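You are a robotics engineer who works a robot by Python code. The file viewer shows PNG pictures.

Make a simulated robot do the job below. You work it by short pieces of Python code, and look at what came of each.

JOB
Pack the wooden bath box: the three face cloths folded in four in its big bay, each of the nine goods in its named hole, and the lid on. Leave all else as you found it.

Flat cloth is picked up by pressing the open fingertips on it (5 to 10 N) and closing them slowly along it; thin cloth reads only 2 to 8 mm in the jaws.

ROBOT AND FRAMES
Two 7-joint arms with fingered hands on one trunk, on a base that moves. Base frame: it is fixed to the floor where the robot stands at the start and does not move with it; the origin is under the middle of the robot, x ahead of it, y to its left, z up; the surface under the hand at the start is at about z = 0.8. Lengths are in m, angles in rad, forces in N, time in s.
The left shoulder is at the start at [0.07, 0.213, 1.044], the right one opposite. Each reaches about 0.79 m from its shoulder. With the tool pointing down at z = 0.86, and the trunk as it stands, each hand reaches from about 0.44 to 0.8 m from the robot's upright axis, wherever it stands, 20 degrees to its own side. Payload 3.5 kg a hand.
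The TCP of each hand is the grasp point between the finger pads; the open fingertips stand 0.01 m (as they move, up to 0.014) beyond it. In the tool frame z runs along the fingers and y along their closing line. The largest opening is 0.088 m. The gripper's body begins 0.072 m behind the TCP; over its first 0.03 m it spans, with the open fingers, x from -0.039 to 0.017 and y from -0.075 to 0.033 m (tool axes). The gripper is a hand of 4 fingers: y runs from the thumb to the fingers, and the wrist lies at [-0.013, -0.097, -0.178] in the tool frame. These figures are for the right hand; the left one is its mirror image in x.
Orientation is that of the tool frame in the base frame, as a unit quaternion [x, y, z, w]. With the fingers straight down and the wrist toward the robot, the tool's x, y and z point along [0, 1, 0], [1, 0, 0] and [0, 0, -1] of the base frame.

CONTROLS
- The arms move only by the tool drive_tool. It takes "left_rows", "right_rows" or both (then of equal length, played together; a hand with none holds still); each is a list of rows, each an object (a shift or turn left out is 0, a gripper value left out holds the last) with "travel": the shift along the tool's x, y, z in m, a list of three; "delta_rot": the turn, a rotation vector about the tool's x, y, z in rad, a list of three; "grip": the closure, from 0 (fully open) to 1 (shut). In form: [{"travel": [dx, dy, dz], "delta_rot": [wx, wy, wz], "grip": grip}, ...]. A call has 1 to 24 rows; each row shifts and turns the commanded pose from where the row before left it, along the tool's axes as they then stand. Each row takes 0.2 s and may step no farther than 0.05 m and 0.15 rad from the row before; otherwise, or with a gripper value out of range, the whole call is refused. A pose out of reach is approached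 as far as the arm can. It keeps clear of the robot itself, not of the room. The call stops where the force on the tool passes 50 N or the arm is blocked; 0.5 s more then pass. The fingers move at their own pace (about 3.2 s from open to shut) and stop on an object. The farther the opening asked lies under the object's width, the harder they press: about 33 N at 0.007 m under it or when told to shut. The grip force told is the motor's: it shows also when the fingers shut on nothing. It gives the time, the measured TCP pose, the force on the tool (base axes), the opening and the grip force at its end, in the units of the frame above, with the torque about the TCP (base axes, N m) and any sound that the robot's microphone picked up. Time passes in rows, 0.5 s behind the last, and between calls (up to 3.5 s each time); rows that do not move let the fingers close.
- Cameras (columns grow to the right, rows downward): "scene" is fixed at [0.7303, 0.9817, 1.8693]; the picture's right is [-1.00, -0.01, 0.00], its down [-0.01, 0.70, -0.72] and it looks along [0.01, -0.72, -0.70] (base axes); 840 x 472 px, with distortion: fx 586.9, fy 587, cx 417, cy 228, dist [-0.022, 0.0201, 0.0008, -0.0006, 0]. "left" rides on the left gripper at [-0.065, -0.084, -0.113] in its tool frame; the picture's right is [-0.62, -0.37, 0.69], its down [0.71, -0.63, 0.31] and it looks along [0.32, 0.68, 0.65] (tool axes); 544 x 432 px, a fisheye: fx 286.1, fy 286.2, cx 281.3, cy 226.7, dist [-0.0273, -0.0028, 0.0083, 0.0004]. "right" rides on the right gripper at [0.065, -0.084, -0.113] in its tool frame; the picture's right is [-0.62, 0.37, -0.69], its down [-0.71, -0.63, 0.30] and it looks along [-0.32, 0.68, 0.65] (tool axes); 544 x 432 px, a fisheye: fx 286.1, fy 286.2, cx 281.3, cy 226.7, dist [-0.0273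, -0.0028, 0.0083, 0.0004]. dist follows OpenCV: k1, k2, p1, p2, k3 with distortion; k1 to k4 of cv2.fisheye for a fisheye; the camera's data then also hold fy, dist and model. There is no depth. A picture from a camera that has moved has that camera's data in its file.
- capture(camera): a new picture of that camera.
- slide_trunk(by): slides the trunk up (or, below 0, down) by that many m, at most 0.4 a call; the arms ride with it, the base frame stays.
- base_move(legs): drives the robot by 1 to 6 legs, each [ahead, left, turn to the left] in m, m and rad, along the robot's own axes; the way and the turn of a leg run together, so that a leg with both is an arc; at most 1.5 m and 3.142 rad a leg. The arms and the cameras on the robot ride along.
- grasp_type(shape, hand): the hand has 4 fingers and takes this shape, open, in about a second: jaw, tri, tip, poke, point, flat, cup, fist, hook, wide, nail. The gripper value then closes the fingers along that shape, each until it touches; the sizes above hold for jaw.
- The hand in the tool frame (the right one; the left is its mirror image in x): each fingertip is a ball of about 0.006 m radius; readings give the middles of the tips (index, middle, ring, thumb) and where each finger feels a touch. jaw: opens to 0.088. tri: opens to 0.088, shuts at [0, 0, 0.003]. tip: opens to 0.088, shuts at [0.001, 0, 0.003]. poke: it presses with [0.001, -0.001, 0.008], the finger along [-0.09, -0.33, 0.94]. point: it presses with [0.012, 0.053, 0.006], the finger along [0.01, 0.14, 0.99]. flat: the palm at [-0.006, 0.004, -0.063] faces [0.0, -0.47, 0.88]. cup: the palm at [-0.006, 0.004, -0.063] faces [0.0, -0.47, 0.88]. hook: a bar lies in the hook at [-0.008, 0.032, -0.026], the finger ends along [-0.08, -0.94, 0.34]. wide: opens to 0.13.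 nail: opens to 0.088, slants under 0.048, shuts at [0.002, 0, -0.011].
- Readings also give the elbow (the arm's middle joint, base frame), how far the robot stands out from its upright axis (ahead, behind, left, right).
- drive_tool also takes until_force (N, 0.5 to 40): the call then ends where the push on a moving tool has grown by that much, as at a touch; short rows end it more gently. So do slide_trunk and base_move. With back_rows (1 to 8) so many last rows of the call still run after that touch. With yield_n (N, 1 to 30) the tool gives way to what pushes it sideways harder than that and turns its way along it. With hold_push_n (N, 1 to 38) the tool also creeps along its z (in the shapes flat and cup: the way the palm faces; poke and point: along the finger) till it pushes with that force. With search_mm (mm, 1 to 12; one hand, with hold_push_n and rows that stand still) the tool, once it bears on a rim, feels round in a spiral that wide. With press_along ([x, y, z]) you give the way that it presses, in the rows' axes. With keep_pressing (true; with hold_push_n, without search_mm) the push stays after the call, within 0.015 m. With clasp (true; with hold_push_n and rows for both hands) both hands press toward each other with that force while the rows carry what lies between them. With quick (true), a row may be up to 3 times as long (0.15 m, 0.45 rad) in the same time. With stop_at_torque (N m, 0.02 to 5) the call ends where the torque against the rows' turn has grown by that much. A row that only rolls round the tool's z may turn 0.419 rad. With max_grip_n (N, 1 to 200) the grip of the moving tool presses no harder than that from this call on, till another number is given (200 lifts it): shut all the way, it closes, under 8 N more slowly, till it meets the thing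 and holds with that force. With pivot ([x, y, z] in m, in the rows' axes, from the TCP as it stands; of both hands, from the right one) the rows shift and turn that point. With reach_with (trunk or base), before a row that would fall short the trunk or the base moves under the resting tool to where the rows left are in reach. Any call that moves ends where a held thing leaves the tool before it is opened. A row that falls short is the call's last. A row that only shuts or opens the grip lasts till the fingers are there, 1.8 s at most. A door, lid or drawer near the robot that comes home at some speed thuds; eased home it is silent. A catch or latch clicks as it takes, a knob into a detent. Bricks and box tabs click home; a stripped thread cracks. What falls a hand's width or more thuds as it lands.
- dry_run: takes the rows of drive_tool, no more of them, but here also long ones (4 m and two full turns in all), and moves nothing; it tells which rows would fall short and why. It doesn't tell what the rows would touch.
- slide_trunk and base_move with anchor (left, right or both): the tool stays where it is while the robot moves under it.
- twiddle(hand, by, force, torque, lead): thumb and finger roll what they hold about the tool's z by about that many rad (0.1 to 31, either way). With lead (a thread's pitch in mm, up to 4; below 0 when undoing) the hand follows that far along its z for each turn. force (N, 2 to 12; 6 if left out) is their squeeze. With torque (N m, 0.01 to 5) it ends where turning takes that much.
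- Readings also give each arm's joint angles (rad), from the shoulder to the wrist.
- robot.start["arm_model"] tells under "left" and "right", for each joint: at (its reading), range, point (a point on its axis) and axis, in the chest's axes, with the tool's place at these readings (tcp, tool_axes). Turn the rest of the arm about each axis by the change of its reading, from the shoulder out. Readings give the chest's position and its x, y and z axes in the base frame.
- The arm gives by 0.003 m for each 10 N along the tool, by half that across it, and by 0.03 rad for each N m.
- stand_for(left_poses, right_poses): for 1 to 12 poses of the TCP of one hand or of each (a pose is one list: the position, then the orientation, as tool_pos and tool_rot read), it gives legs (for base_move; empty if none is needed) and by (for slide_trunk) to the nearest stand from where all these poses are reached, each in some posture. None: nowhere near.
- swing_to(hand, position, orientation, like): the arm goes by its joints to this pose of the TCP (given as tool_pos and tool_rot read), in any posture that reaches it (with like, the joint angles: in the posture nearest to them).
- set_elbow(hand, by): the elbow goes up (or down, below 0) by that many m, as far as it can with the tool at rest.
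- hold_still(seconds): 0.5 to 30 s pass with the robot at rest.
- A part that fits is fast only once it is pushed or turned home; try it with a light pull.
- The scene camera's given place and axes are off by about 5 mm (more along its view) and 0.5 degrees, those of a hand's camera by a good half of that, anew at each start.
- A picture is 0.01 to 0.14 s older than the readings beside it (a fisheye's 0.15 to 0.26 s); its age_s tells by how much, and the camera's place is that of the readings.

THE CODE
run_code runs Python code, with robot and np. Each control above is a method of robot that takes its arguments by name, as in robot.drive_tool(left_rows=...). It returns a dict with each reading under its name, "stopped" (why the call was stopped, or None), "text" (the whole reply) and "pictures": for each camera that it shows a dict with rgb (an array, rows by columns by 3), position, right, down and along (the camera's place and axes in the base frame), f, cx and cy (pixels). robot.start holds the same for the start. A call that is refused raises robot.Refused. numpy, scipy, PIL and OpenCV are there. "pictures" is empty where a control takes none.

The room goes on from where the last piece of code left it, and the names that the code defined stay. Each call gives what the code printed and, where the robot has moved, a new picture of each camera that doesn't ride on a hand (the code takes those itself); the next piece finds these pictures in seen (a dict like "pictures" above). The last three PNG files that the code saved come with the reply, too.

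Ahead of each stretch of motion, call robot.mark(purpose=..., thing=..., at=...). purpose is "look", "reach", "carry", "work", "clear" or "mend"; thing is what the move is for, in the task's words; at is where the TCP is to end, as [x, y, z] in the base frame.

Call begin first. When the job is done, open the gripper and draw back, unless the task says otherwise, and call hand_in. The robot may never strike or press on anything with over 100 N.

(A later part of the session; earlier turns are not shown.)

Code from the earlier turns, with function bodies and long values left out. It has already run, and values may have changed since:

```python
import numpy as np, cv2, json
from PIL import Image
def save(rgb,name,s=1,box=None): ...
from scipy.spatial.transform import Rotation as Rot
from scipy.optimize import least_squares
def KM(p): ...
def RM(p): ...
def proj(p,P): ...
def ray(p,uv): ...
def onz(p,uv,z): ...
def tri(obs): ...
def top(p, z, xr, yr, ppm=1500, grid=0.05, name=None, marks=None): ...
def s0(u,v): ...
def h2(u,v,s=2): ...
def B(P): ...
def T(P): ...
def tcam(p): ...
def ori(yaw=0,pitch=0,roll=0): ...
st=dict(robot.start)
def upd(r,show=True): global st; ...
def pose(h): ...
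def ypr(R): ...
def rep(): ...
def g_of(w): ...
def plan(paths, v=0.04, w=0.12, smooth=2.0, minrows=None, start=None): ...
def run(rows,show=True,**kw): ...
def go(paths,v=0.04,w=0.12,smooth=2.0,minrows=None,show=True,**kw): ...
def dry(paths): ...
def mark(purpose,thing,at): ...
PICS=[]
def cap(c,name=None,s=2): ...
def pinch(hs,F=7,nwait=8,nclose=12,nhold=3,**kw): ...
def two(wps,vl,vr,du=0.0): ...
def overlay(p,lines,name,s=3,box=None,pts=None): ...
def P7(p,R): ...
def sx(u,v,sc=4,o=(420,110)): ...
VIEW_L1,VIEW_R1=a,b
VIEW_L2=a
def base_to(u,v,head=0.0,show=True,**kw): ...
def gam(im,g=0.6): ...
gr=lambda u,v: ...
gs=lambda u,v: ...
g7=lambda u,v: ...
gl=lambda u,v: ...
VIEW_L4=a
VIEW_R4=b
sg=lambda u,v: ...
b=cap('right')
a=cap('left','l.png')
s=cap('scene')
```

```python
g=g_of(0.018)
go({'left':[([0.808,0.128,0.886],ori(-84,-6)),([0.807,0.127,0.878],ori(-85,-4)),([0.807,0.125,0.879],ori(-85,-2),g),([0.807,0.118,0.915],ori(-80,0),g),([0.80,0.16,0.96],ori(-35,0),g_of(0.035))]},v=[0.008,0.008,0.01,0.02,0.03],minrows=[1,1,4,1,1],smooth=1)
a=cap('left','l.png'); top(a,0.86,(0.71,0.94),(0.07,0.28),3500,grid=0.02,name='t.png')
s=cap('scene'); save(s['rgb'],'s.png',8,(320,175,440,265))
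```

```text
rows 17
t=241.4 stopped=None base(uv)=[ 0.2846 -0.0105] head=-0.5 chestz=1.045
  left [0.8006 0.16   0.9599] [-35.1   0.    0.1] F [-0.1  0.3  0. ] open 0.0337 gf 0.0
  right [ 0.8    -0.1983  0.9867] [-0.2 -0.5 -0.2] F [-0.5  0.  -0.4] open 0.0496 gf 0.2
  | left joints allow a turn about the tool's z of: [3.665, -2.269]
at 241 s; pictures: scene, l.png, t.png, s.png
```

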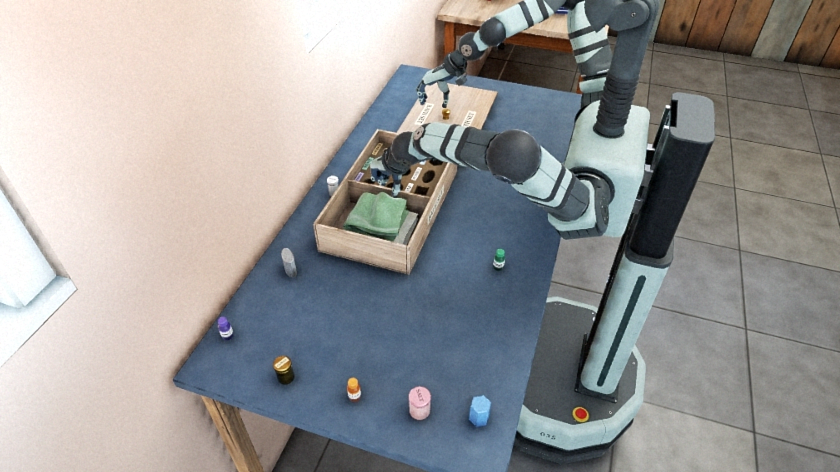

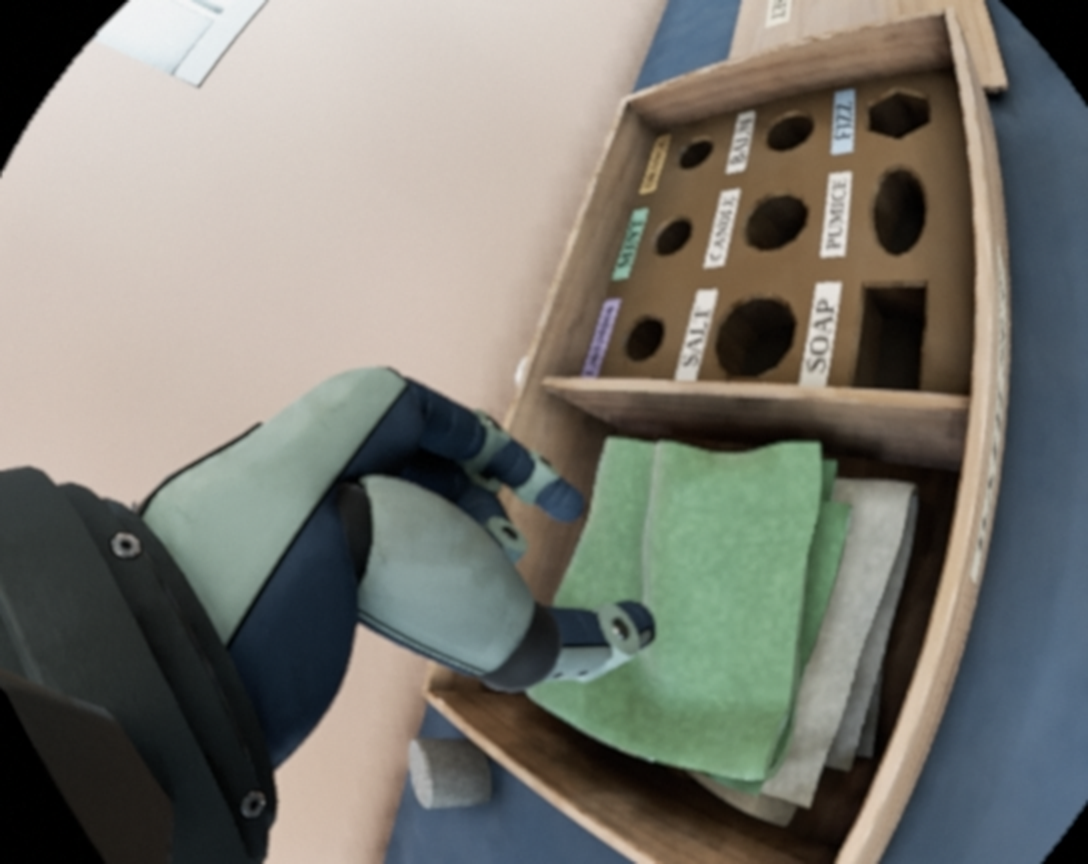

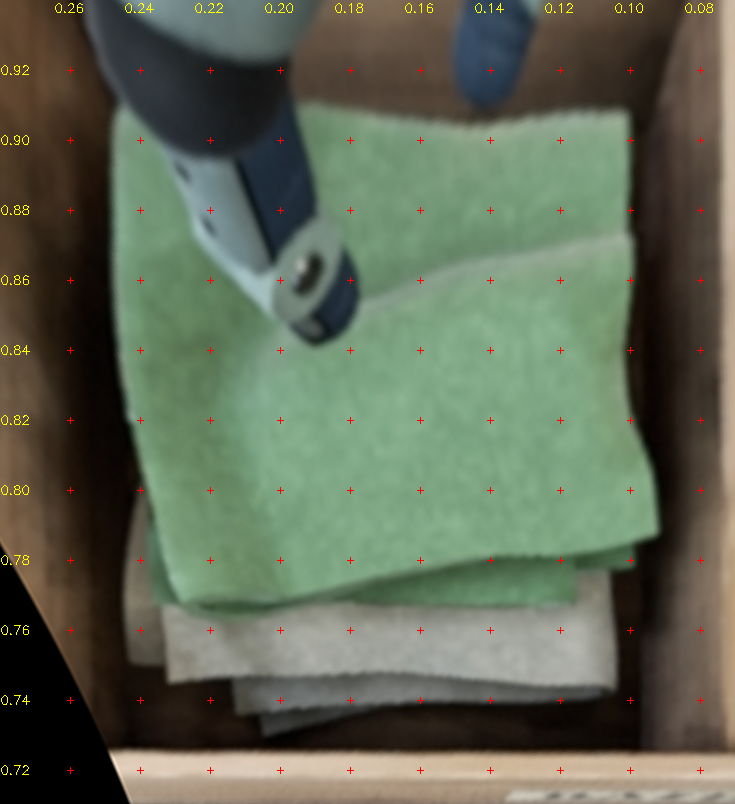

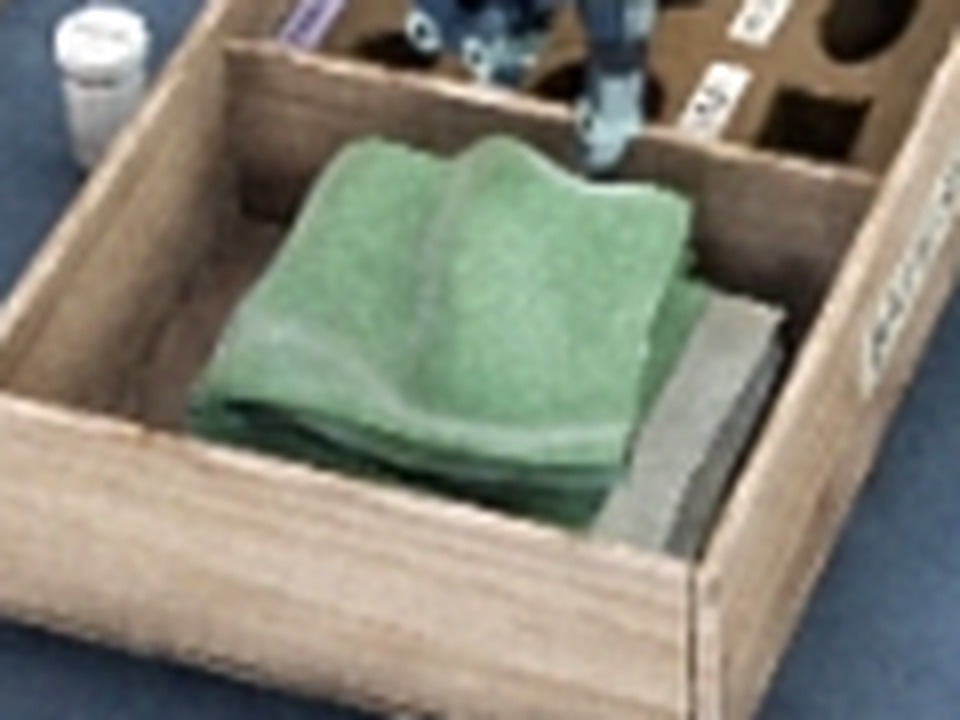

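```python
G9=a
# SOAP label corners etc. in two left views and two right views
for n,o in {'soapNL':[(VIEW_L2,h2(948,524)),(VIEW_L1,h2(688,227)),(G9,h2(826,386))],'saltNR':[(VIEW_L2,h2(922,339)),(VIEW_L1,h2(657,103)),(G9,h2(716,291))],
 'fizzNR':[(VIEW_R1,h2(288,455)),(VIEW_R4,h2(232,515)),(G9,h2(856,88))]}.items(): print(n,*tri(o))
ims=[top(p,0.848,(0.70,0.97),(-0.16,0.10),2400,grid=0.02) for p in [G9,VIEW_L2,VIEW_R1,VIEW_L4]]
Image.fromarray(gam(np.vstack([np.hstack(ims[:2]),np.hstack(ims[2:])]),0.8)).save('t.png')
```

```text
soapNL [0.7883 0.0691 0.859 ] [0.0029814798329824547, 0.004495823877241327, 0.0025327243028260833]
saltNR [0.8572 0.0163 0.8601] [0.0008997819631040208, 0.0033527322276078768, 0.002525975553116105]
fizzNR [ 0.7918 -0.1329  0.8547] [0.001442506777627672, 0.001040035939220905, 0.001394483550739249]
at 241 s; pictures: t.png
```

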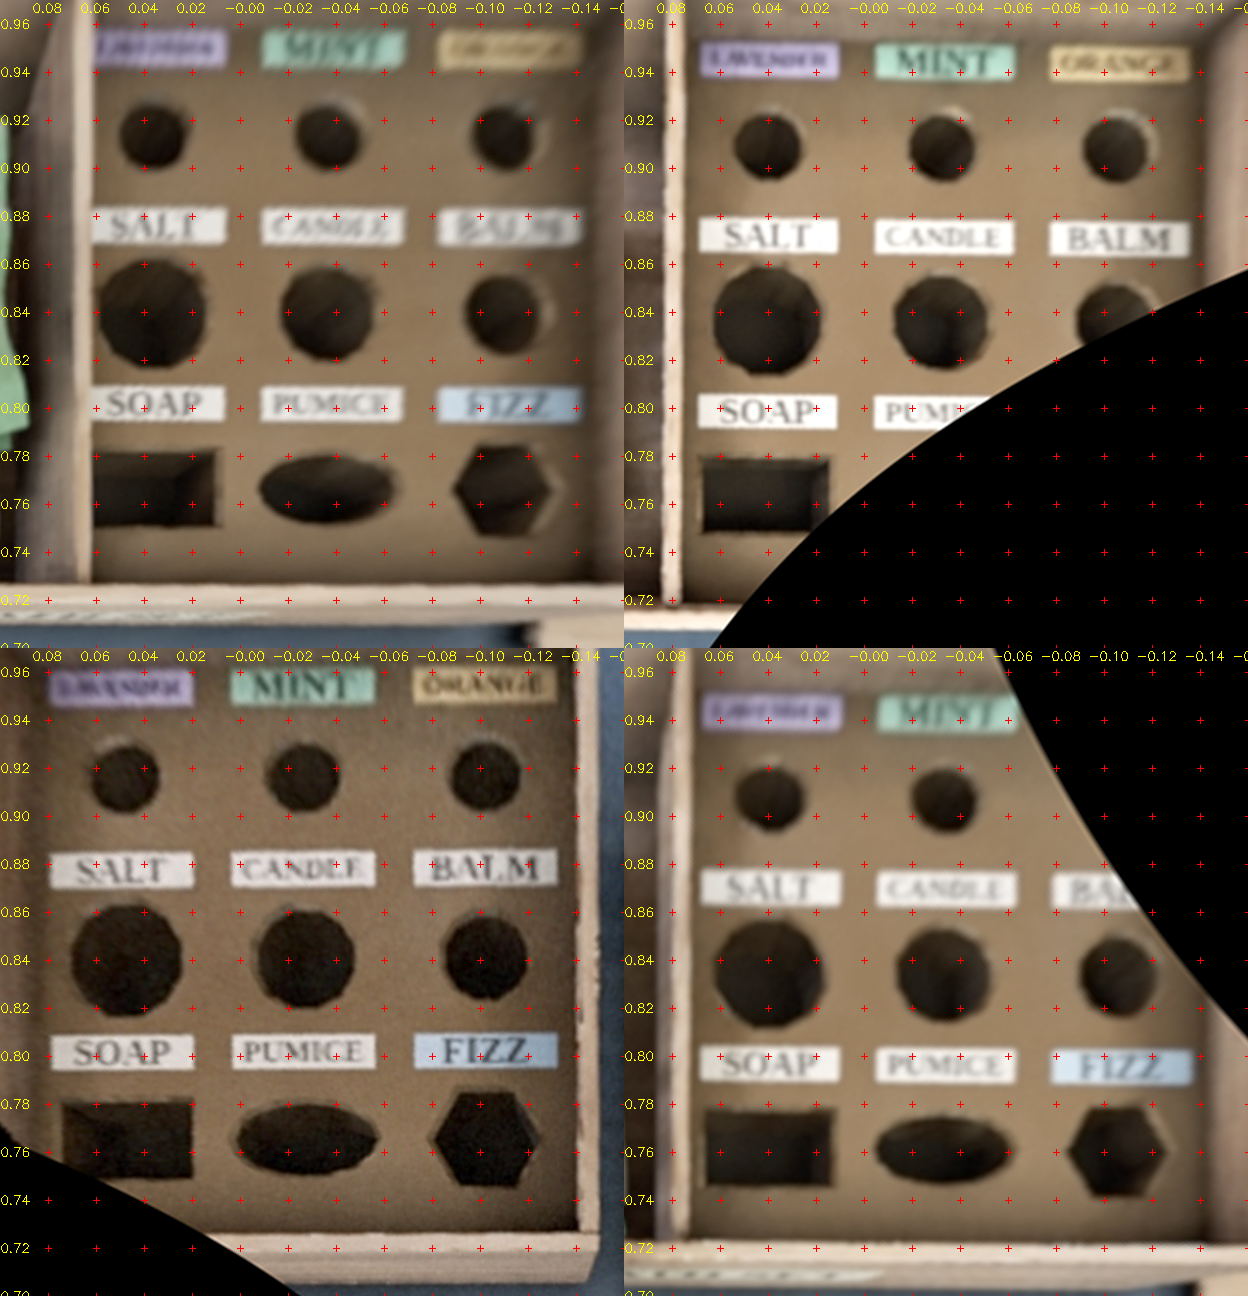

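```python
from scipy.ndimage import map_coordinates, gaussian_filter
BOX=dict(c=np.array([0.8375,-0.031,0.855]),yaw=0.0,pu=0.0725,pv=0.0725,lu=0.036,lw=0.058,lh=0.0142)
def box_pts(Bx,loc):
    c,s_=np.cos(Bx['yaw']),np.sin(Bx['yaw']); loc=np.asarray(loc,float)
    return Bx['c']+np.stack([c*loc[...,0]-s_*loc[...,1],s_*loc[...,0]+c*loc[...,1],loc[...,2] if loc.shape[-1]>2 else 0*loc[...,0]],-1)
SAMP=[]  # i,j,a,b,normal
for i in (-1,0,1):
    for j in (-1,0,1):
        for t in np.linspace(-0.8,0.8,7): SAMP+=[(i,j,1,t,1,0),(i,j,-1,t,-1,0)]
        for t in np.linspace(-0.5,0.5,3): SAMP+=[(i,j,t,1,0,1),(i,j,t,-1,0,-1)]
SAMP=np.array(SAMP,float)
def samp_local(Bx): return np.stack([SAMP[:,0]*Bx['pu']+Bx['lu']+SAMP[:,2]*Bx['lh']/2,SAMP[:,1]*Bx['pv']+SAMP[:,3]*Bx['lw']/2],-1)
def moved(p,d):
    q=dict(p); Rm=Rot.from_rotvec(d[3:6]).as_matrix(); q['position']=p['position']+d[:3]
    for k in ['right','down','along']: q[k]=Rm@p[k]
    return q
def gray(p):
    if 'g' not in p: p['g']=gaussian_filter(p['rgb'].astype(float)@np.array([0.2,0.4,0.4]),0.6)
    return p['g']
def edges(p,Bx,rng=2.5):
    loc=samp_local(Bx); uv=proj(p,box_pts(Bx,loc)); tg=proj(p,box_pts(Bx,loc+0.001*SAMP[:,[5,4]]*[1,-1]))-uv; no=proj(p,box_pts(Bx,loc+0.001*SAMP[:,4:6]))-uv
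    n=np.stack([tg[:,1],-tg[:,0]],-1); n/=np.linalg.norm(n,axis=1)[:,None]; n*=np.sign((n*no).sum(1))[:,None]
    ts=np.arange(-rng-1,rng+1.01,0.25); Q=uv[:,None]+ts[None,:,None]*n[:,None]
    g=map_coordinates(gray(p),[Q[...,1],Q[...,0]],order=1); d=-(g[:,4:]-g[:,:-4]); tc=ts[2:-2]
    k=d.argmax(1); ar=np.arange(len(k)); ok=(k>1)&(k<len(tc)-2)&(d[ar,k]>10)
    w=np.clip(d-0.6*d.max(1)[:,None],0,None)*(abs(tc[None]-tc[k][:,None])<1.6); off=(w*tc).sum(1)/(w.sum(1)+1e-9)
    ok&=(uv[:,0]>5)&(uv[:,0]<538)&(uv[:,1]>5)&(uv[:,1]<426)&(np.hypot(uv[:,0]-272,uv[:,1]-216)<300)
    ok&=g[:,-1]>12
    return ok,uv+off[:,None]*n,n
def coarse(p,Bx,R=0.016):
    ppm=1000; xr=(Bx['c'][0]-0.09,Bx['c'][0]+0.15); yr=(Bx['c'][1]-0.135,Bx['c'][1]+0.135)
    im=top(p,Bx['c'][2],xr,yr,ppm,grid=0).astype(np.float32)@np.array([0.2,0.4,0.4],np.float32)
    t=np.zeros(im.shape,np.float32)
    for i in (-1,0,1):
        for j in (-1,0,1):
            q=box_pts(Bx,[i*Bx['pu']+Bx['lu'],j*Bx['pv']]); r,c=int(round((xr[1]-q[0])*ppm)),int(round((yr[1]-q[1])*ppm))
            t[r-11:r+12,c-33:c+34]=-0.6; t[r-7:r+8,c-29:c+30]=0.9
    m=int(R*ppm); res=cv2.matchTemplate(im,t[m:-m,m:-m],cv2.TM_CCORR); r,c=np.unravel_index(res.argmax(),res.shape)
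    return np.array([(r-m)/ppm,(c-m)/ppm,0,0,0,0.])
def locate(p,Bx,sig=(0.006,0.012),d0=None):
    d=coarse(p,Bx) if d0 is None else d0
    for rng in (4,3,2,1.5):
        ok,obs,n=edges(moved(p,d),Bx,rng)
        if ok.sum()<12: return d,0,9,None
        P=box_pts(Bx,samp_local(Bx))[ok]
        f=lambda x:np.r_[((proj(moved(p,x),P)-obs[ok])*n[ok]).sum(1)/0.4,x[:3]/sig[0],x[3:]/sig[1]]
        d=least_squares(f,d,loss='soft_l1',x_scale=[0.001]*3+[0.003]*3).x
    e=f(d)[:-6]*0.4; good=abs(e)<0.8; idx=np.where(ok)[0][good]
    return d,int(good.sum()),float(np.std(e[good])),(idx,obs[idx],n[idx])
VIEWS=[]
for i,p in enumerate(PICS):
    if p['cam']=='scene': continue
    uv=proj(p,BOX['c']); dist=np.linalg.norm(p['position']-BOX['c'])
    if dist>0.45 or not(0<uv[0]<544 and 0<uv[1]<432): continue
    d,k,e,o=locate(p,BOX)
    print(i,p['cam'],np.round(p['tool'][0],3),ypr(p['tool'][1]),k,round(e,2),np.round(d[:3]*1000,1),np.round(np.degrees(d[3:]),2))
    if k>=70 and e<0.33: VIEWS.append((p,o))
print(len(VIEWS))
```

```text
0 left [0.552 0.1   0.949] [-0.2 -0.6  0.2] 175 0.23 [-0.2 -0.3  4. ] [-0.1  -0.25  0.25]
2 left [0.548 0.106 0.827] [-0.2  0.1 -0.3] 37 0.24 [ 15.3  -2.  -58.6] [-0.51 -7.48 -2.56]
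3 right [ 0.547 -0.102  0.828] [-0.2 -0.2  0.1] 0 9 [16. -3.  0.] [0. 0. 0.]
4 left [0.55  0.105 0.809] [-0.2  0.5 -0.3] 20 0.23 [20.4 -4.5 16.7] [-0.19  2.82 -0.34]
5 right [ 0.548 -0.101  0.818] [-0.2  0.1  0.3] 0 9 [-3.  1.  0.] [0. 0. 0.]
12 left [0.58 0.14 0.95] [ 0.  -0.4  0.3] 175 0.23 [-0.4  2.1  4.1] [-0.21 -0.21  0.37]
13 right [ 0.57 -0.11  0.93] [19.9 -0.  -0.3] 151 0.29 [ 0.3 -1.2 -7.4] [ 0.41  0.01 -0.44]
15 left [ 0.567 -0.01   0.812] [-89.8   0.3   0.4] 0 9 [16. 16.  0.] [0. 0. 0.]
21 left [0.675 0.174 1.015] [ -0.3 -27.9  -0.3] 135 0.21 [4.3 1.8 3.4] [-0.35 -0.14  0.47]
22 right [ 0.76  -0.198  0.985] [ 0.  -0.2  0.3] 176 0.22 [ 5.  -2.  -3.4] [ 0.44  0.29 -0.1 ]
25 right [ 0.761 -0.198  0.985] [ 0.  -0.2  0.3] 177 0.22 [ 5.  -1.9 -3.7] [ 0.46  0.27 -0.09]
27 left [0.82  0.15  0.985] [ 0.3 -0.  -0.3] 150 0.21 [2.  2.3 3.8] [-0.4  -0.14  0.35]
34 right [0.616 0.265 0.83 ] [ -0.1 -32.5  -0.3] 0 9 [  7. -16.   0.] [0. 0. 0.]
44 right [0.858 0.183 0.863] [  0.3 -23.9  -0.1] 45 0.16 [ 0.5  5.1 -1.7] [ 0.93 -0.1   0.04]
46 right [0.86  0.165 0.95 ] [-0.3 -8.3  0.2] 98 0.15 [ 3.9  0.5 -8.4] [ 0.35 -0.19 -0.07]
78 left [0.566 0.039 0.926] [-40.   -0.4  -0. ] 53 0.32 [ 15.2   1.2 -15.9] [-0.25 -1.31 -0.33]
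81 left [ 0.558 -0.034  0.812] [-88.2   0.6   0.1] 0 9 [-16.  16.   0.] [0. 0. 0.]
84 left [ 0.558 -0.032  0.916] [-87.6  -0.4  -0.2] 93 0.21 [1.9 6.5 2. ] [0.16 0.   0.35]
87 left [0.694 0.174 1.02 ] [ -0.3 -27.8   0.1] 141 0.2 [4.5 1.8 3. ] [-0.23 -0.09  0.43]
88 right [ 0.799 -0.199  0.987] [-0.2 -0.4 -0.3] 171 0.23 [ 5.  -1.3 -3.5] [0.51 0.21 0.15]
90 left [0.882 0.175 0.878] [-10.  -26.3   0.2] 51 0.2 [ 0.6 -4.5  4.8] [-0.14 -0.19  0.88]
94 left [0.835 0.135 0.887] [  0.1 -12.    0.1] 106 0.2 [3.6 2.3 3.5] [-0.23 -0.06  0.31]
97 left [0.832 0.135 0.878] [  0.1 -12.1  -0. ] 98 0.2 [3.4 2.3 3.8] [-0.14 -0.05  0.34]
99 left [0.847 0.133 0.878] [  5.5 -12.    0.2] 84 0.2 [4.7 2.6 4. ] [-0.3   0.16  0.29]
101 left [0.848 0.148 0.871] [-0.3  8.9 -0.1] 91 0.22 [1.8 2.5 2.9] [-0.16  0.02  0.13]
102 left [0.823 0.148 0.871] [-0.2  8.9  0. ] 115 0.29 [1.7 2.2 2.7] [-0.18 -0.01  0.11]
104 left [0.781 0.139 0.893] [-89.9  -7.9  -0.1] 73 0.23 [3.5 4.8 2.6] [0.13 0.23 0.57]
106 left [0.784 0.134 0.863] [-89.9 -10.1   0.1] 87 0.24 [2.  3.4 3.1] [ 0.45 -0.29  0.61]
107 left [0.785 0.144 0.869] [-89.9 -15.9  -0.1] 104 0.21 [2.4 5.4 3.6] [0.3  0.01 0.54]
109 left [0.79  0.145 0.902] [-88.1 -15.8  -0.1] 99 0.18 [2.7 5.  3.3] [0.28 0.05 0.44]
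110 right [ 0.8   -0.199  0.987] [-0.2 -0.5 -0.2] 171 0.22 [ 5.4 -1.3 -4. ] [0.51 0.22 0.16]
112 left [0.821 0.124 0.881] [-78.   -8.2   0.3] 127 0.19 [3.1 4.1 5.5] [0.71 0.07 0.63]
114 left [0.819 0.125 0.881] [-78.   -7.9  -0.2] 129 0.21 [4.9 5.6 4.8] [0.48 0.18 0.5 ]
116 left [0.801 0.16  0.96 ] [-35.1   0.    0.1] 170 0.2 [0.9 3.5 2.5] [-0.11  0.05  0.17]
24
at 241 s; pictures: none, as the robot has not moved
```

```python
def withmount(p,m):
    R=p['tool'][1]; return moved(p,np.r_[R.apply(m[:3]),R.apply(m[3:])])
def unpack(x):
    Bx=dict(c=x[18:21],yaw=x[21],pu=x[22],pv=x[23],lu=x[24],lw=x[25],lh=x[26])
    return {'left':x[0:6],'right':x[6:12]},{'left':x[12:15],'right':x[15:18]},Bx
x0=np.r_[np.zeros(18),BOX['c'],0,BOX['pu'],BOX['pv'],BOX['lu'],BOX['lw'],BOX['lh'],np.zeros(6*len(VIEWS))]
def res(x):
    M,O,Bx=unpack(x); P=box_pts(Bx,samp_local(Bx)); out=[]
    for k,(p,(idx,obs,n)) in enumerate(VIEWS):
        d=x[27+6*k:33+6*k]; q=moved(withmount(p,M[p['cam']]),d+np.r_[O[p['cam']],0,0,0])
        out+=[((proj(q,P[idx])-obs)*n).sum(1)/0.5,d[:3]/0.0012,d[3:]/0.003]
    for h in M: out+=[M[h][:3]/0.002,M[h][3:]/0.005,O[h]/0.004]
    out.append([(x[24]-0.036)/0.0001])
    return np.concatenate(out)
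sol=least_squares(res,x0,x_scale=0.001,max_nfev=15)
M,O,Bx=unpack(sol.x)
for h in M: print(h,np.round(M[h][:3]*1000,1),np.round(np.degrees(M[h][3:]),2),np.round(O[h]*1000,1))
print(Bx)
for k,(p,o) in enumerate(VIEWS):
    d=sol.x[27+6*k:33+6*k]; print(p['cam'],np.round(p['tool'][0],2),ypr(p['tool'][1]),np.round(d[:3]*1000,1),np.round(np.degrees(d[3:]),2))
```

```text
left [-1.1 -2.4 -3.6] [ 0.06 -0.18 -0.17] [0.6 1.9 2.4]
right [1.  0.4 0.3] [0.06 0.45 0.21] [-0.6 -1.9 -2.4]
{'c': array([ 0.8317, -0.0315,  0.8594]), 'yaw': np.float64(-0.0031307608755835885), 'pu': np.float64(0.07189387273731553), 'pv': np.float64(0.0719761465333507), 'lu': np.float64(0.03600000000017702), 'lw': np.float64(0.056897598212703314), 'lh': np.float64(0.014026949592370018)}
left [0.55 0.1  0.95] [-0.2 -0.6  0.2] [-0.2 -0.8  0.5] [ 0.05 -0.28 -0.12]
left [0.58 0.14 0.95] [ 0.  -0.4  0.3] [-0.5  0.7  0.6] [-0.01 -0.26  0.03]
right [ 0.57 -0.11  0.93] [19.9 -0.  -0.3] [-1.4 -0.4 -1.1] [ 0.03 -0.11 -0.28]
left [0.68 0.17 1.02] [ -0.3 -27.9  -0.3] [ 0.9 -0.8 -0.7] [-0.15 -0.09  0.07]
right [ 0.76 -0.2   0.98] [ 0.  -0.2  0.3] [ 0.4 -0.2  0.8] [ 0.03  0.08 -0.06]
right [ 0.76 -0.2   0.98] [ 0.  -0.2  0.3] [ 0.3 -0.1  0.5] [ 0.02  0.07 -0.06]
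left [0.82 0.15 0.98] [ 0.3 -0.  -0.3] [-0.3 -0.2  0.3] [-0.14 -0.14  0.03]
right [0.86 0.17 0.95] [-0.3 -8.3  0.2] [ 0.4 -0.5 -1.8] [ 0.   -0.06 -0.02]
left [ 0.56 -0.03  0.92] [-87.6  -0.4  -0.2] [-0.1  1.4 -0.8] [ 0.14 -0.14  0.09]
left [0.69 0.17 1.02] [ -0.3 -27.8   0.1] [ 0.9 -0.7 -1.3] [-0.06 -0.06  0.03]
right [ 0.8  -0.2   0.99] [-0.2 -0.4 -0.3] [-0.1  0.5  0.9] [0.06 0.02 0.17]
left [0.84 0.13 0.89] [  0.1 -12.    0.1] [-0.1  0.2 -0.1] [-0.06 -0.12 -0.06]
left [0.83 0.14 0.88] [  0.1 -12.1  -0. ] [-0.4  0.4  0.3] [-0.03 -0.14 -0.06]
left [0.85 0.13 0.88] [  5.5 -12.    0.2] [0.1 0.4 0.2] [-0.07 -0.07 -0.01]
left [0.85 0.15 0.87] [-0.3  8.9 -0.1] [-0.5  0.   0.3] [ 0.07 -0.13 -0.11]
left [0.82 0.15 0.87] [-0.2  8.9  0. ] [-0.1  0.   0. ] [ 0.01 -0.13 -0.18]
left [0.78 0.14 0.89] [-89.9  -7.9  -0.1] [ 0.2 -0.2 -0.3] [0.07 0.09 0.16]
left [0.78 0.13 0.86] [-89.9 -10.1   0.1] [-0.4 -0.8  0.2] [ 0.22 -0.1   0.15]
left [0.79 0.14 0.87] [-89.9 -15.9  -0.1] [-0.5  0.6 -0.3] [ 0.12 -0.05  0.07]
left [0.79 0.15 0.9 ] [-88.1 -15.8  -0.1] [-0.4  0.1 -0.5] [ 0.16 -0.02  0.01]
right [ 0.8  -0.2   0.99] [-0.2 -0.5 -0.2] [0.3 0.5 0.5] [0.06 0.03 0.18]
left [0.82 0.12 0.88] [-78.   -8.2   0.3] [ 0.6 -0.4  1.2] [ 0.41 -0.02  0.14]
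left [0.82 0.13 0.88] [-78.   -7.9  -0.2] [1.7 0.4 1.1] [ 0.38 -0.04  0.1 ]
left [0.8  0.16 0.96] [-35.1   0.    0.1] [-0.8 -0.3 -0.5] [ 0.01 -0.03 -0.17]
at 241 s; pictures: none, as the robot has not moved
```

```python
print(Bx)
S1=cap('scene','s1.png',2)
L_=cap('left','l.png',2)
R_=cap('right','r.png',2)
rep()
print(len(PICS))
```

```text
{'c': array([ 0.8317, -0.0315,  0.8594]), 'yaw': np.float64(-0.0031307608755835885), 'pu': np.float64(0.07189387273731553), 'pv': np.float64(0.0719761465333507), 'lu': np.float64(0.03600000000017702), 'lw': np.float64(0.056897598212703314), 'lh': np.float64(0.014026949592370018)}
t=241.4 stopped=None base(uv)=[ 0.2846 -0.0105] head=-0.5 chestz=1.045
  left [0.8006 0.16   0.9599] [-35.1   0.    0.1] F [-0.1  0.3  0. ] open 0.0337 gf 0.0
  right [ 0.8    -0.1983  0.9867] [-0.2 -0.5 -0.2] F [-0.5  0.  -0.4] open 0.0496 gf 0.2
  | left joints allow a turn about the tool's z of: [3.665, -2.269]
121
at 241 s; pictures: s1.png, l.png, r.png
```

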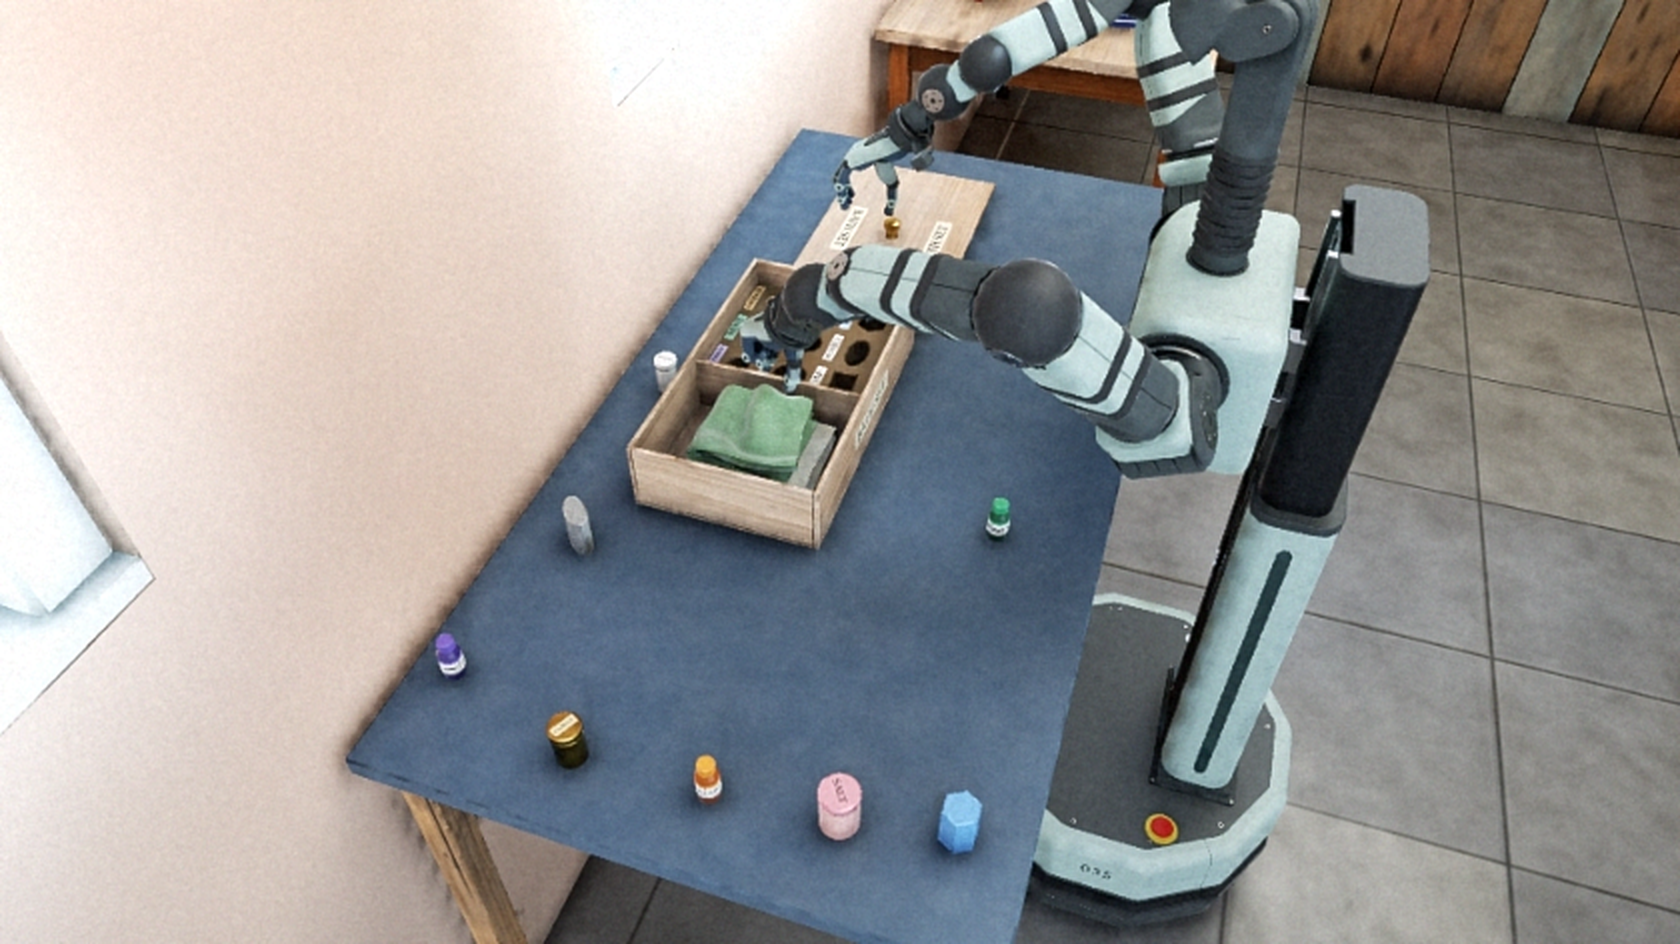

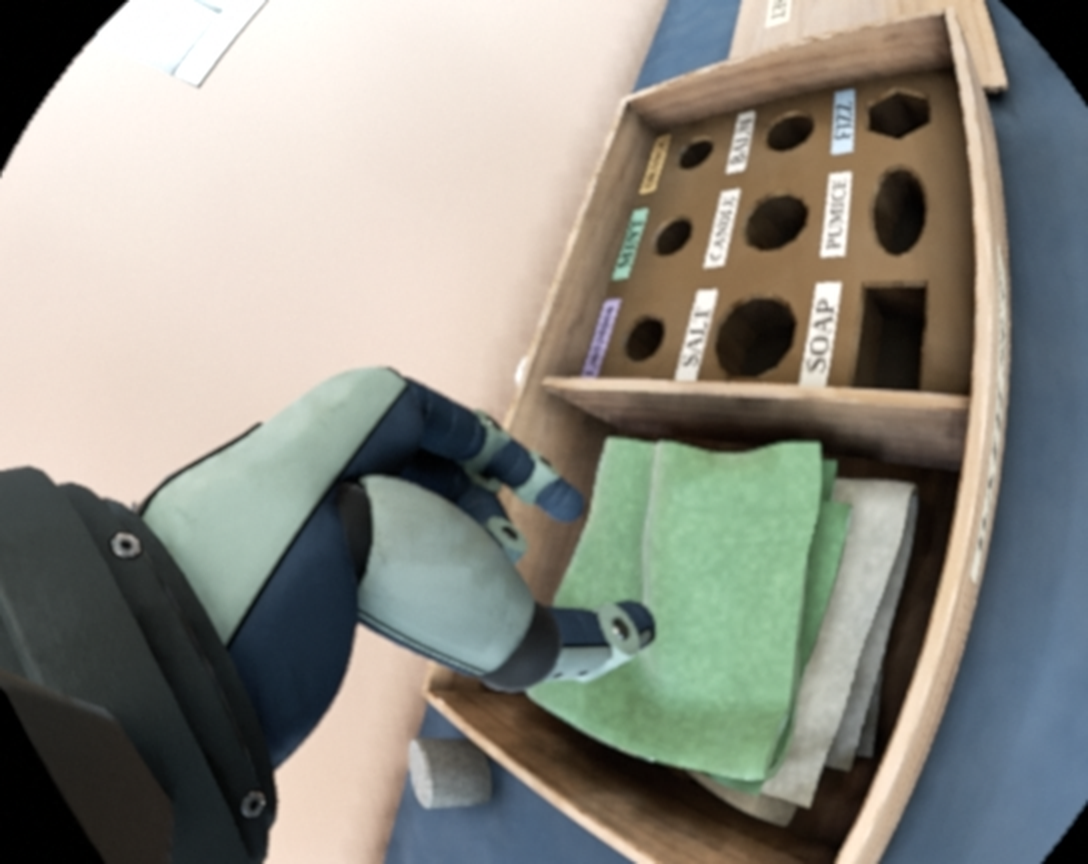

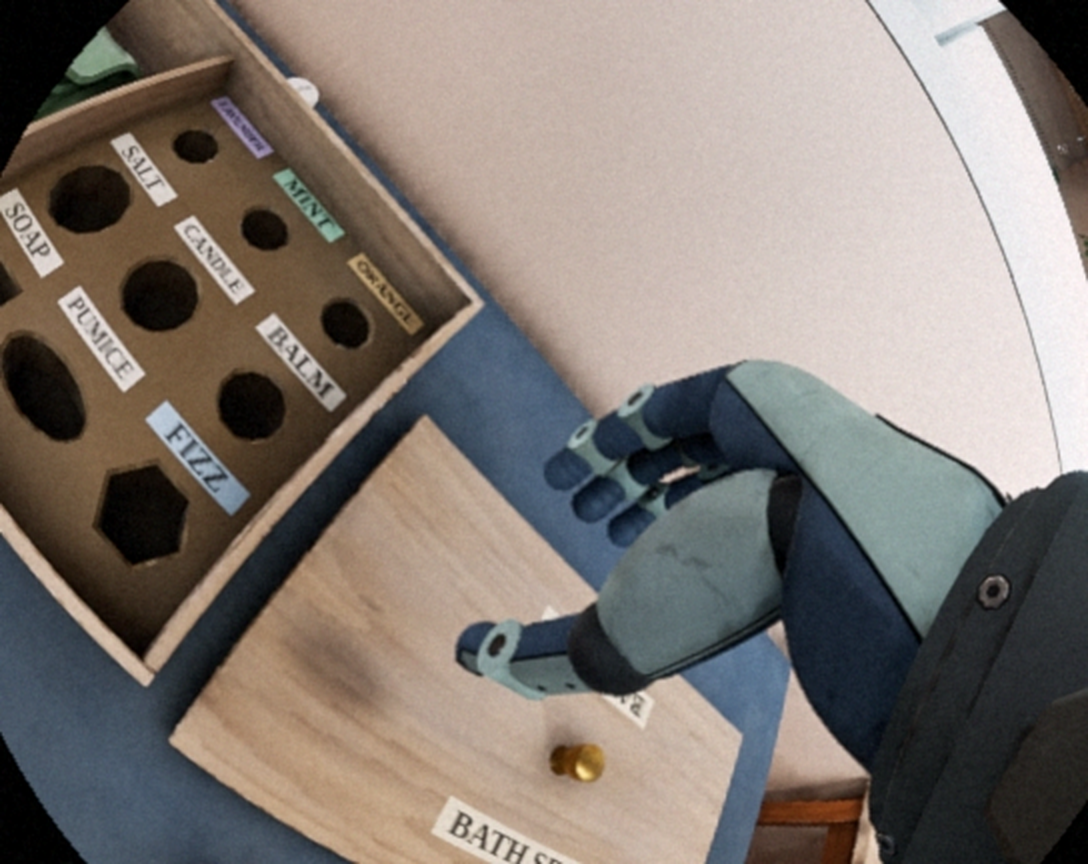

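```python
def cor(p):
    h=p['cam']
    q=withmount(p,M[h])
    q=dict(q); q['position']=np.array(q['position'])+np.array(O[h])
    return q
print(M,O)
print(L_.keys())
for nm,p in (('L',L_),('R',R_)):
    q=cor(p)
    d,n,rms,obs=locate(q,Bx)
    print(nm,np.round(d[:3]*1000,1),np.round(np.degrees(d[3:]),2),n,rms)
    q2=moved(q,d)
    top(q2,Bx['c'][2],(0.72,0.96),(-0.15,0.09),ppm=4000,grid=0.01,name=f'pl{nm}.png')
```

```text
{'left': array([-0.0011, -0.0024, -0.0036,  0.0011, -0.0031, -0.003 ]), 'right': array([0.001 , 0.0004, 0.0003, 0.0011, 0.0078, 0.0036])} {'left': array([0.0006, 0.0019, 0.0024]), 'right': array([-0.0006, -0.0019, -0.0024])}
dict_keys(['position', 'right', 'down', 'along', 'f', 'cx', 'cy', 'fy', 'dist', 'model', 'age_s', 'rgb', 'cam', 'tool', 'q', 'base'])
L [-0.8 -0.3 -0.8] [-0.   -0.06 -0.18] 170 0.1591117464139593
R [0.2 0.7 0.9] [0.02 0.08 0.17] 175 0.14617506878765277
at 241 s; pictures: plL.png, plR.png
```

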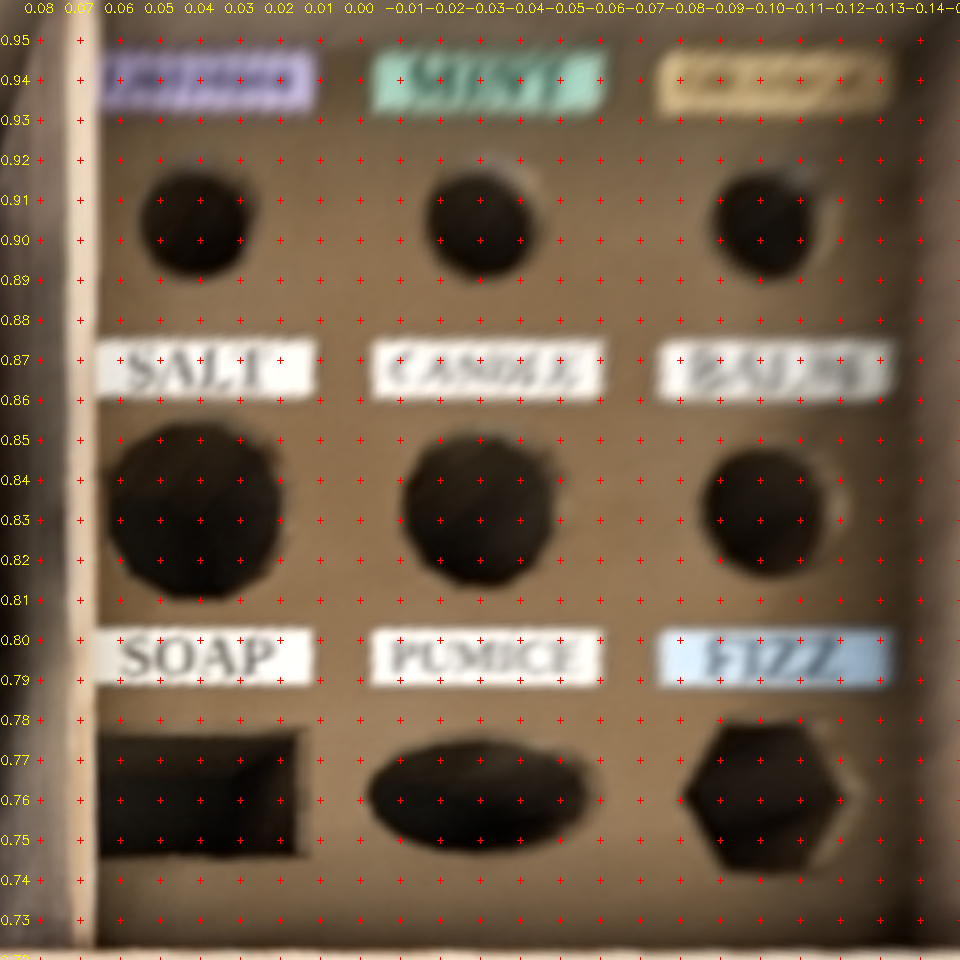

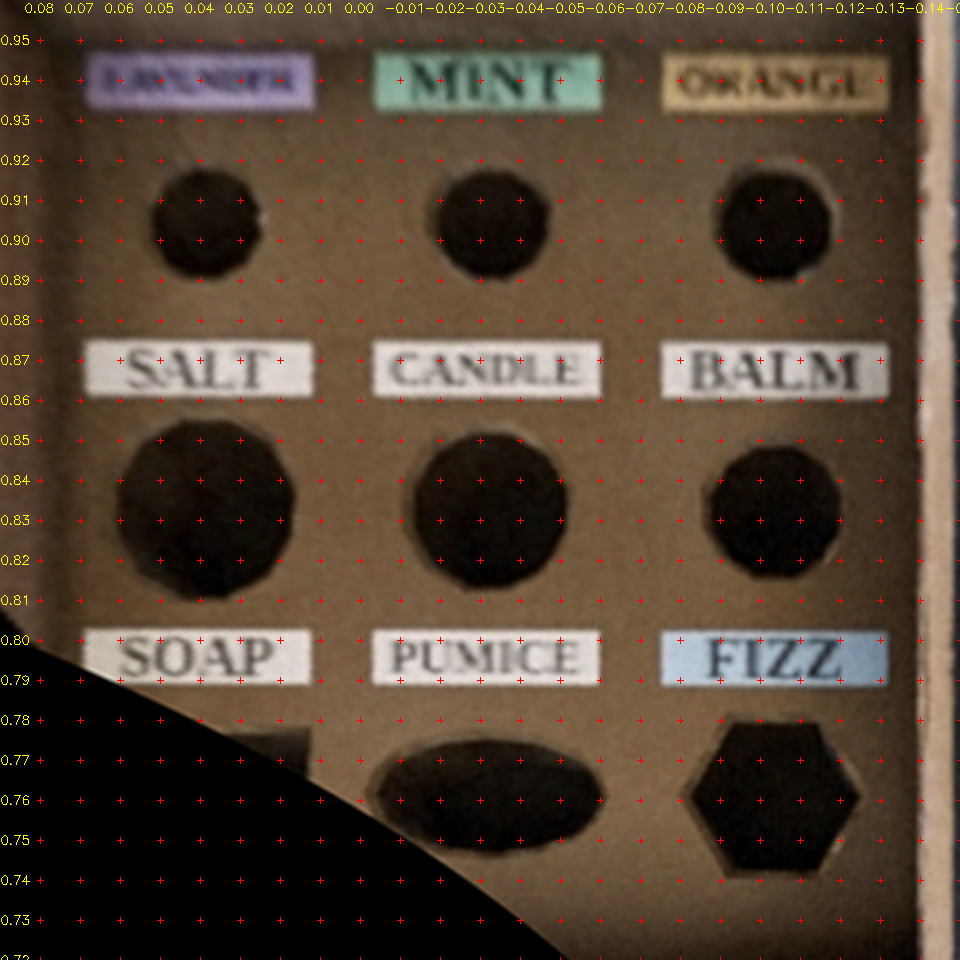

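```python
am=robot.start['arm_model']
for h in am:
    print(h)
    print(am[h] if not isinstance(am[h],dict) else {k:v for k,v in am[h].items()})
print({k:(v if k not in('text','pictures') else '') for k,v in st.items()})
im=L_['rgb'].astype(float)/255
im2=np.clip(im*4,0,1)**0.8
save((im2*255).astype(np.uint8),'deep.png',5,(330,30,500,210))
im=R_['rgb'].astype(float)/255
im2=np.clip(im*5,0,1)**0.8
save((im2*255).astype(np.uint8),'deepR.png',4,(0,60,200,300))
```

```text
left
{'at': [2.65691, 0.00838, 0.41556, 1.81689, 0.38135, -0.21869, 0.08744], 'range': [[-1.15192, 2.96706], [-0.40143, 2.56563], [-2.56563, 2.56563], [0.03491, 2.51327], [-1.46608, 1.46608], [-2.00713, 2.00713], [-3.00197, 3.00197]], 'point': [[0.0672, 0.1464, 0.0002], [0.0672, 0.2139, 0.0001], [0.1082, 0.2147, 0.0786], [0.2275, 0.2049, 0.2494], [0.3957, 0.115, 0.133], [0.4505, 0.1132, 0.0859], [0.4835, 0.1129, 0.0419]], 'axis': [[0.0, -1.0, 0.001], [-0.886, 0.0004, 0.4636], [-0.4636, -0.0092, -0.886], [0.3541, 0.9147, -0.1948], [0.6475, -0.0895, 0.7568], [-0.0776, -0.9957, -0.0514], [-0.5996, 0.0054, 0.8003]], 'slides': [False, False, False, False, False, False, False], 'tcp': [0.5468, 0.0996, -0.0922], 'tool_axes': [[0.0077, 1.0, -0.0009], [1.0, -0.0077, -0.0028], [-0.0028, -0.0009, -1.0]]}
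right
{'at': [2.67734, 0.93131, 0.99082, 2.27434, 1.24651, -0.07208, -0.29793], 'range': [[-1.15192, 2.96706], [-0.40143, 2.56563], [-2.56563, 2.56563], [0.03491, 2.51327], [-1.46608, 1.46608], [-2.00713, 2.00713], [-3.00197, 3.00197]], 'point': [[0.0672, -0.1444, 0.0005], [0.0672, -0.2119, 0.0005], [0.0907, -0.2829, 0.0479], [0.1684, -0.4341, 0.1688], [0.2844, -0.2431, 0.1708], [0.3322, -0.2448, 0.1165], [0.3657, -0.245, 0.0729]], 'axis': [[0.0, -1.0, 0.001], [0.8954, -0.0004, -0.4453], [0.2657, -0.8019, 0.5351], [-0.5531, 0.3278, 0.7659], [-0.7134, 0.2884, -0.6386], [-0.2316, -0.9572, -0.1736], [0.6083, -0.0032, -0.7937]], 'slides': [False, False, False, False, False, False, False], 'tcp': [0.4305, -0.233, -0.0606], 'tool_axes': [[-0.0016, 1.0, -0.0052], [1.0, 0.0016, 0.0082], [0.0082, -0.0052, -1.0]]}
{'stopped': None, 'text': '', 't': 241.4, 'left_tool_pos': [0.8109, -0.0952, 0.9599], 'left_tool_rot': [0.949, 0.317, 0.001, 0.0], 'left_force': [0.0, 0.3, 0.0], 'left_ft_torque': [-0.03, 0.0, -0.01], 'left_opening': 0.0337, 'left_grasp_force': 0.0, 'left_shape': 'tip', 'left_fingertips': [[-0.0008, 0.0229, 0.0021], [0.0073, -0.003, -0.0405], [0.0208, -0.0061, -0.0467], [-0.0003, -0.0228, 0.0027]], 'left_joint angles': [2.69, 0.564, 0.436, 1.925, 0.34, -0.319, -0.815], 'left_elbow': [0.5749, 0.1799, 1.264], 'right_tool_pos': [0.6996, -0.4358, 0.9867], 'right_tool_rot': [0.81, 0.586, -0.004, -0.002], 'right_force': [-0.5, 0.2, -0.4], 'right_ft_torque': [-0.03, -0.1, -0.01], 'right_opening': 0.0496, 'right_grasp_force': 0.2, 'right_shape': 'jaw', 'right_fingertips': [[0.0049, 0.0306, 0.0044], [-0.0091, 0.0316, 0.0037], [-0.0236, 0.031, 0.0002], [0.0001, -0.0313, 0.0032]], 'right_joint angles': [2.751, 0.424, 0.553, 1.96, 0.7, -0.199, -0.209], 'right_elbow': [0.3529, -0.4639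, 1.29], 'trunk travel left (down, up)': [-0.608, 0.232], 'robot x, y, heading': [0.2674, -0.0979, -0.323], 'stands out': [0.58, 0.26, 0.44, 0.39], 'chest position': [0.2691, -0.0982, 1.0453], 'chest axes': [[0.9489, -0.3157, -0.0029], [0.3157, 0.9489, -0.0002], [0.0028, -0.0007, 1.0]], 'pictures': '', 'arm_model': {'left': {'at': [2.65691, 0.00838, 0.41556, 1.81689, 0.38135, -0.21869, 0.08744], 'range': [[-1.15192, 2.96706], [-0.40143, 2.56563], [-2.56563, 2.56563], [0.03491, 2.51327], [-1.46608, 1.46608], [-2.00713, 2.00713], [-3.00197, 3.00197]], 'point': [[0.0672, 0.1464, 0.0002], [0.0672, 0.2139, 0.0001], [0.1082, 0.2147, 0.0786], [0.2275, 0.2049, 0.2494], [0.3957, 0.115, 0.133], [0.4505, 0.1132, 0.0859], [0.4835, 0.1129, 0.0419]], 'axis': [[0.0, -1.0, 0.001], [-0.886, 0.0004, 0.4636], [-0.4636, -0.0092, -0.886], [0.3541, 0.9147, -0.1948], [0.6475, -0.0895, 0.7568], [-0.0776, -0.9957, -0.0514], [-0.5996, 0.0054, 0.8003]], 'slides': [False, False, False, False, False, False, False], 'tcp': [0.5468, 0.0996, -0.0922], 'tool_axes': [[0.0077, 1.0, -0.0009], [1.0, -0.0077, -0.0028], [-0.0028, -0.0009, -1.0]]}, 'right': {'at': [2.67734, 0.93131, 0.99082, 2.27434, 1.24651, -0.07208, -0.29793], 'range': [[-1.15192, 2.96706], [-0.40143, 2.56563], [-2.56563, 2.56563], [0.03491, 2.51327], [-1.46608, 1.46608], [-2.00713, 2.00713], [-3.00197, 3.00197]], 'point': [[0.0672, -0.1444, 0.0005], [0.0672, -0.2119, 0.0005], [0.0907, -0.2829, 0.0479], [0.1684, -0.4341, 0.1688], [0.2844, -0.2431, 0.1708], [0.3322, -0.2448, 0.1165], [0.3657, -0.245, 0.0729]], 'axis': [[0.0, -1.0, 0.001], [0.8954, -0.0004, -0.4453], [0.2657, -0.8019, 0.5351], [-0.5531, 0.3278, 0.7659], [-0.7134, 0.2884, -0.6386], [-0.2316, -0.9572, -0.1736], [0.6083, -0.0032, -0.7937]], 'slides': [False, False, False, False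, False, False, False], 'tcp': [0.4305, -0.233, -0.0606], 'tool_axes': [[-0.0016, 1.0, -0.0052], [1.0, 0.0016, 0.0082], [0.0082, -0.0052, -1.0]]}}, "left joints allow a turn about the tool's z of": [3.665, -2.269], "right joints allow a turn about the tool's z of": [1.571, -4.363], 'left_mean force': [0.08, 0.11, 0.24], 'right_mean force': [-0.55, -0.06, -0.36], 'stopped in row 7 (right hand)': "the force on the tool changed by as much as was asked; the commanded pose now lies on the row's line, as far along as the tool got"}
at 241 s; pictures: deep.png, deepR.png
```

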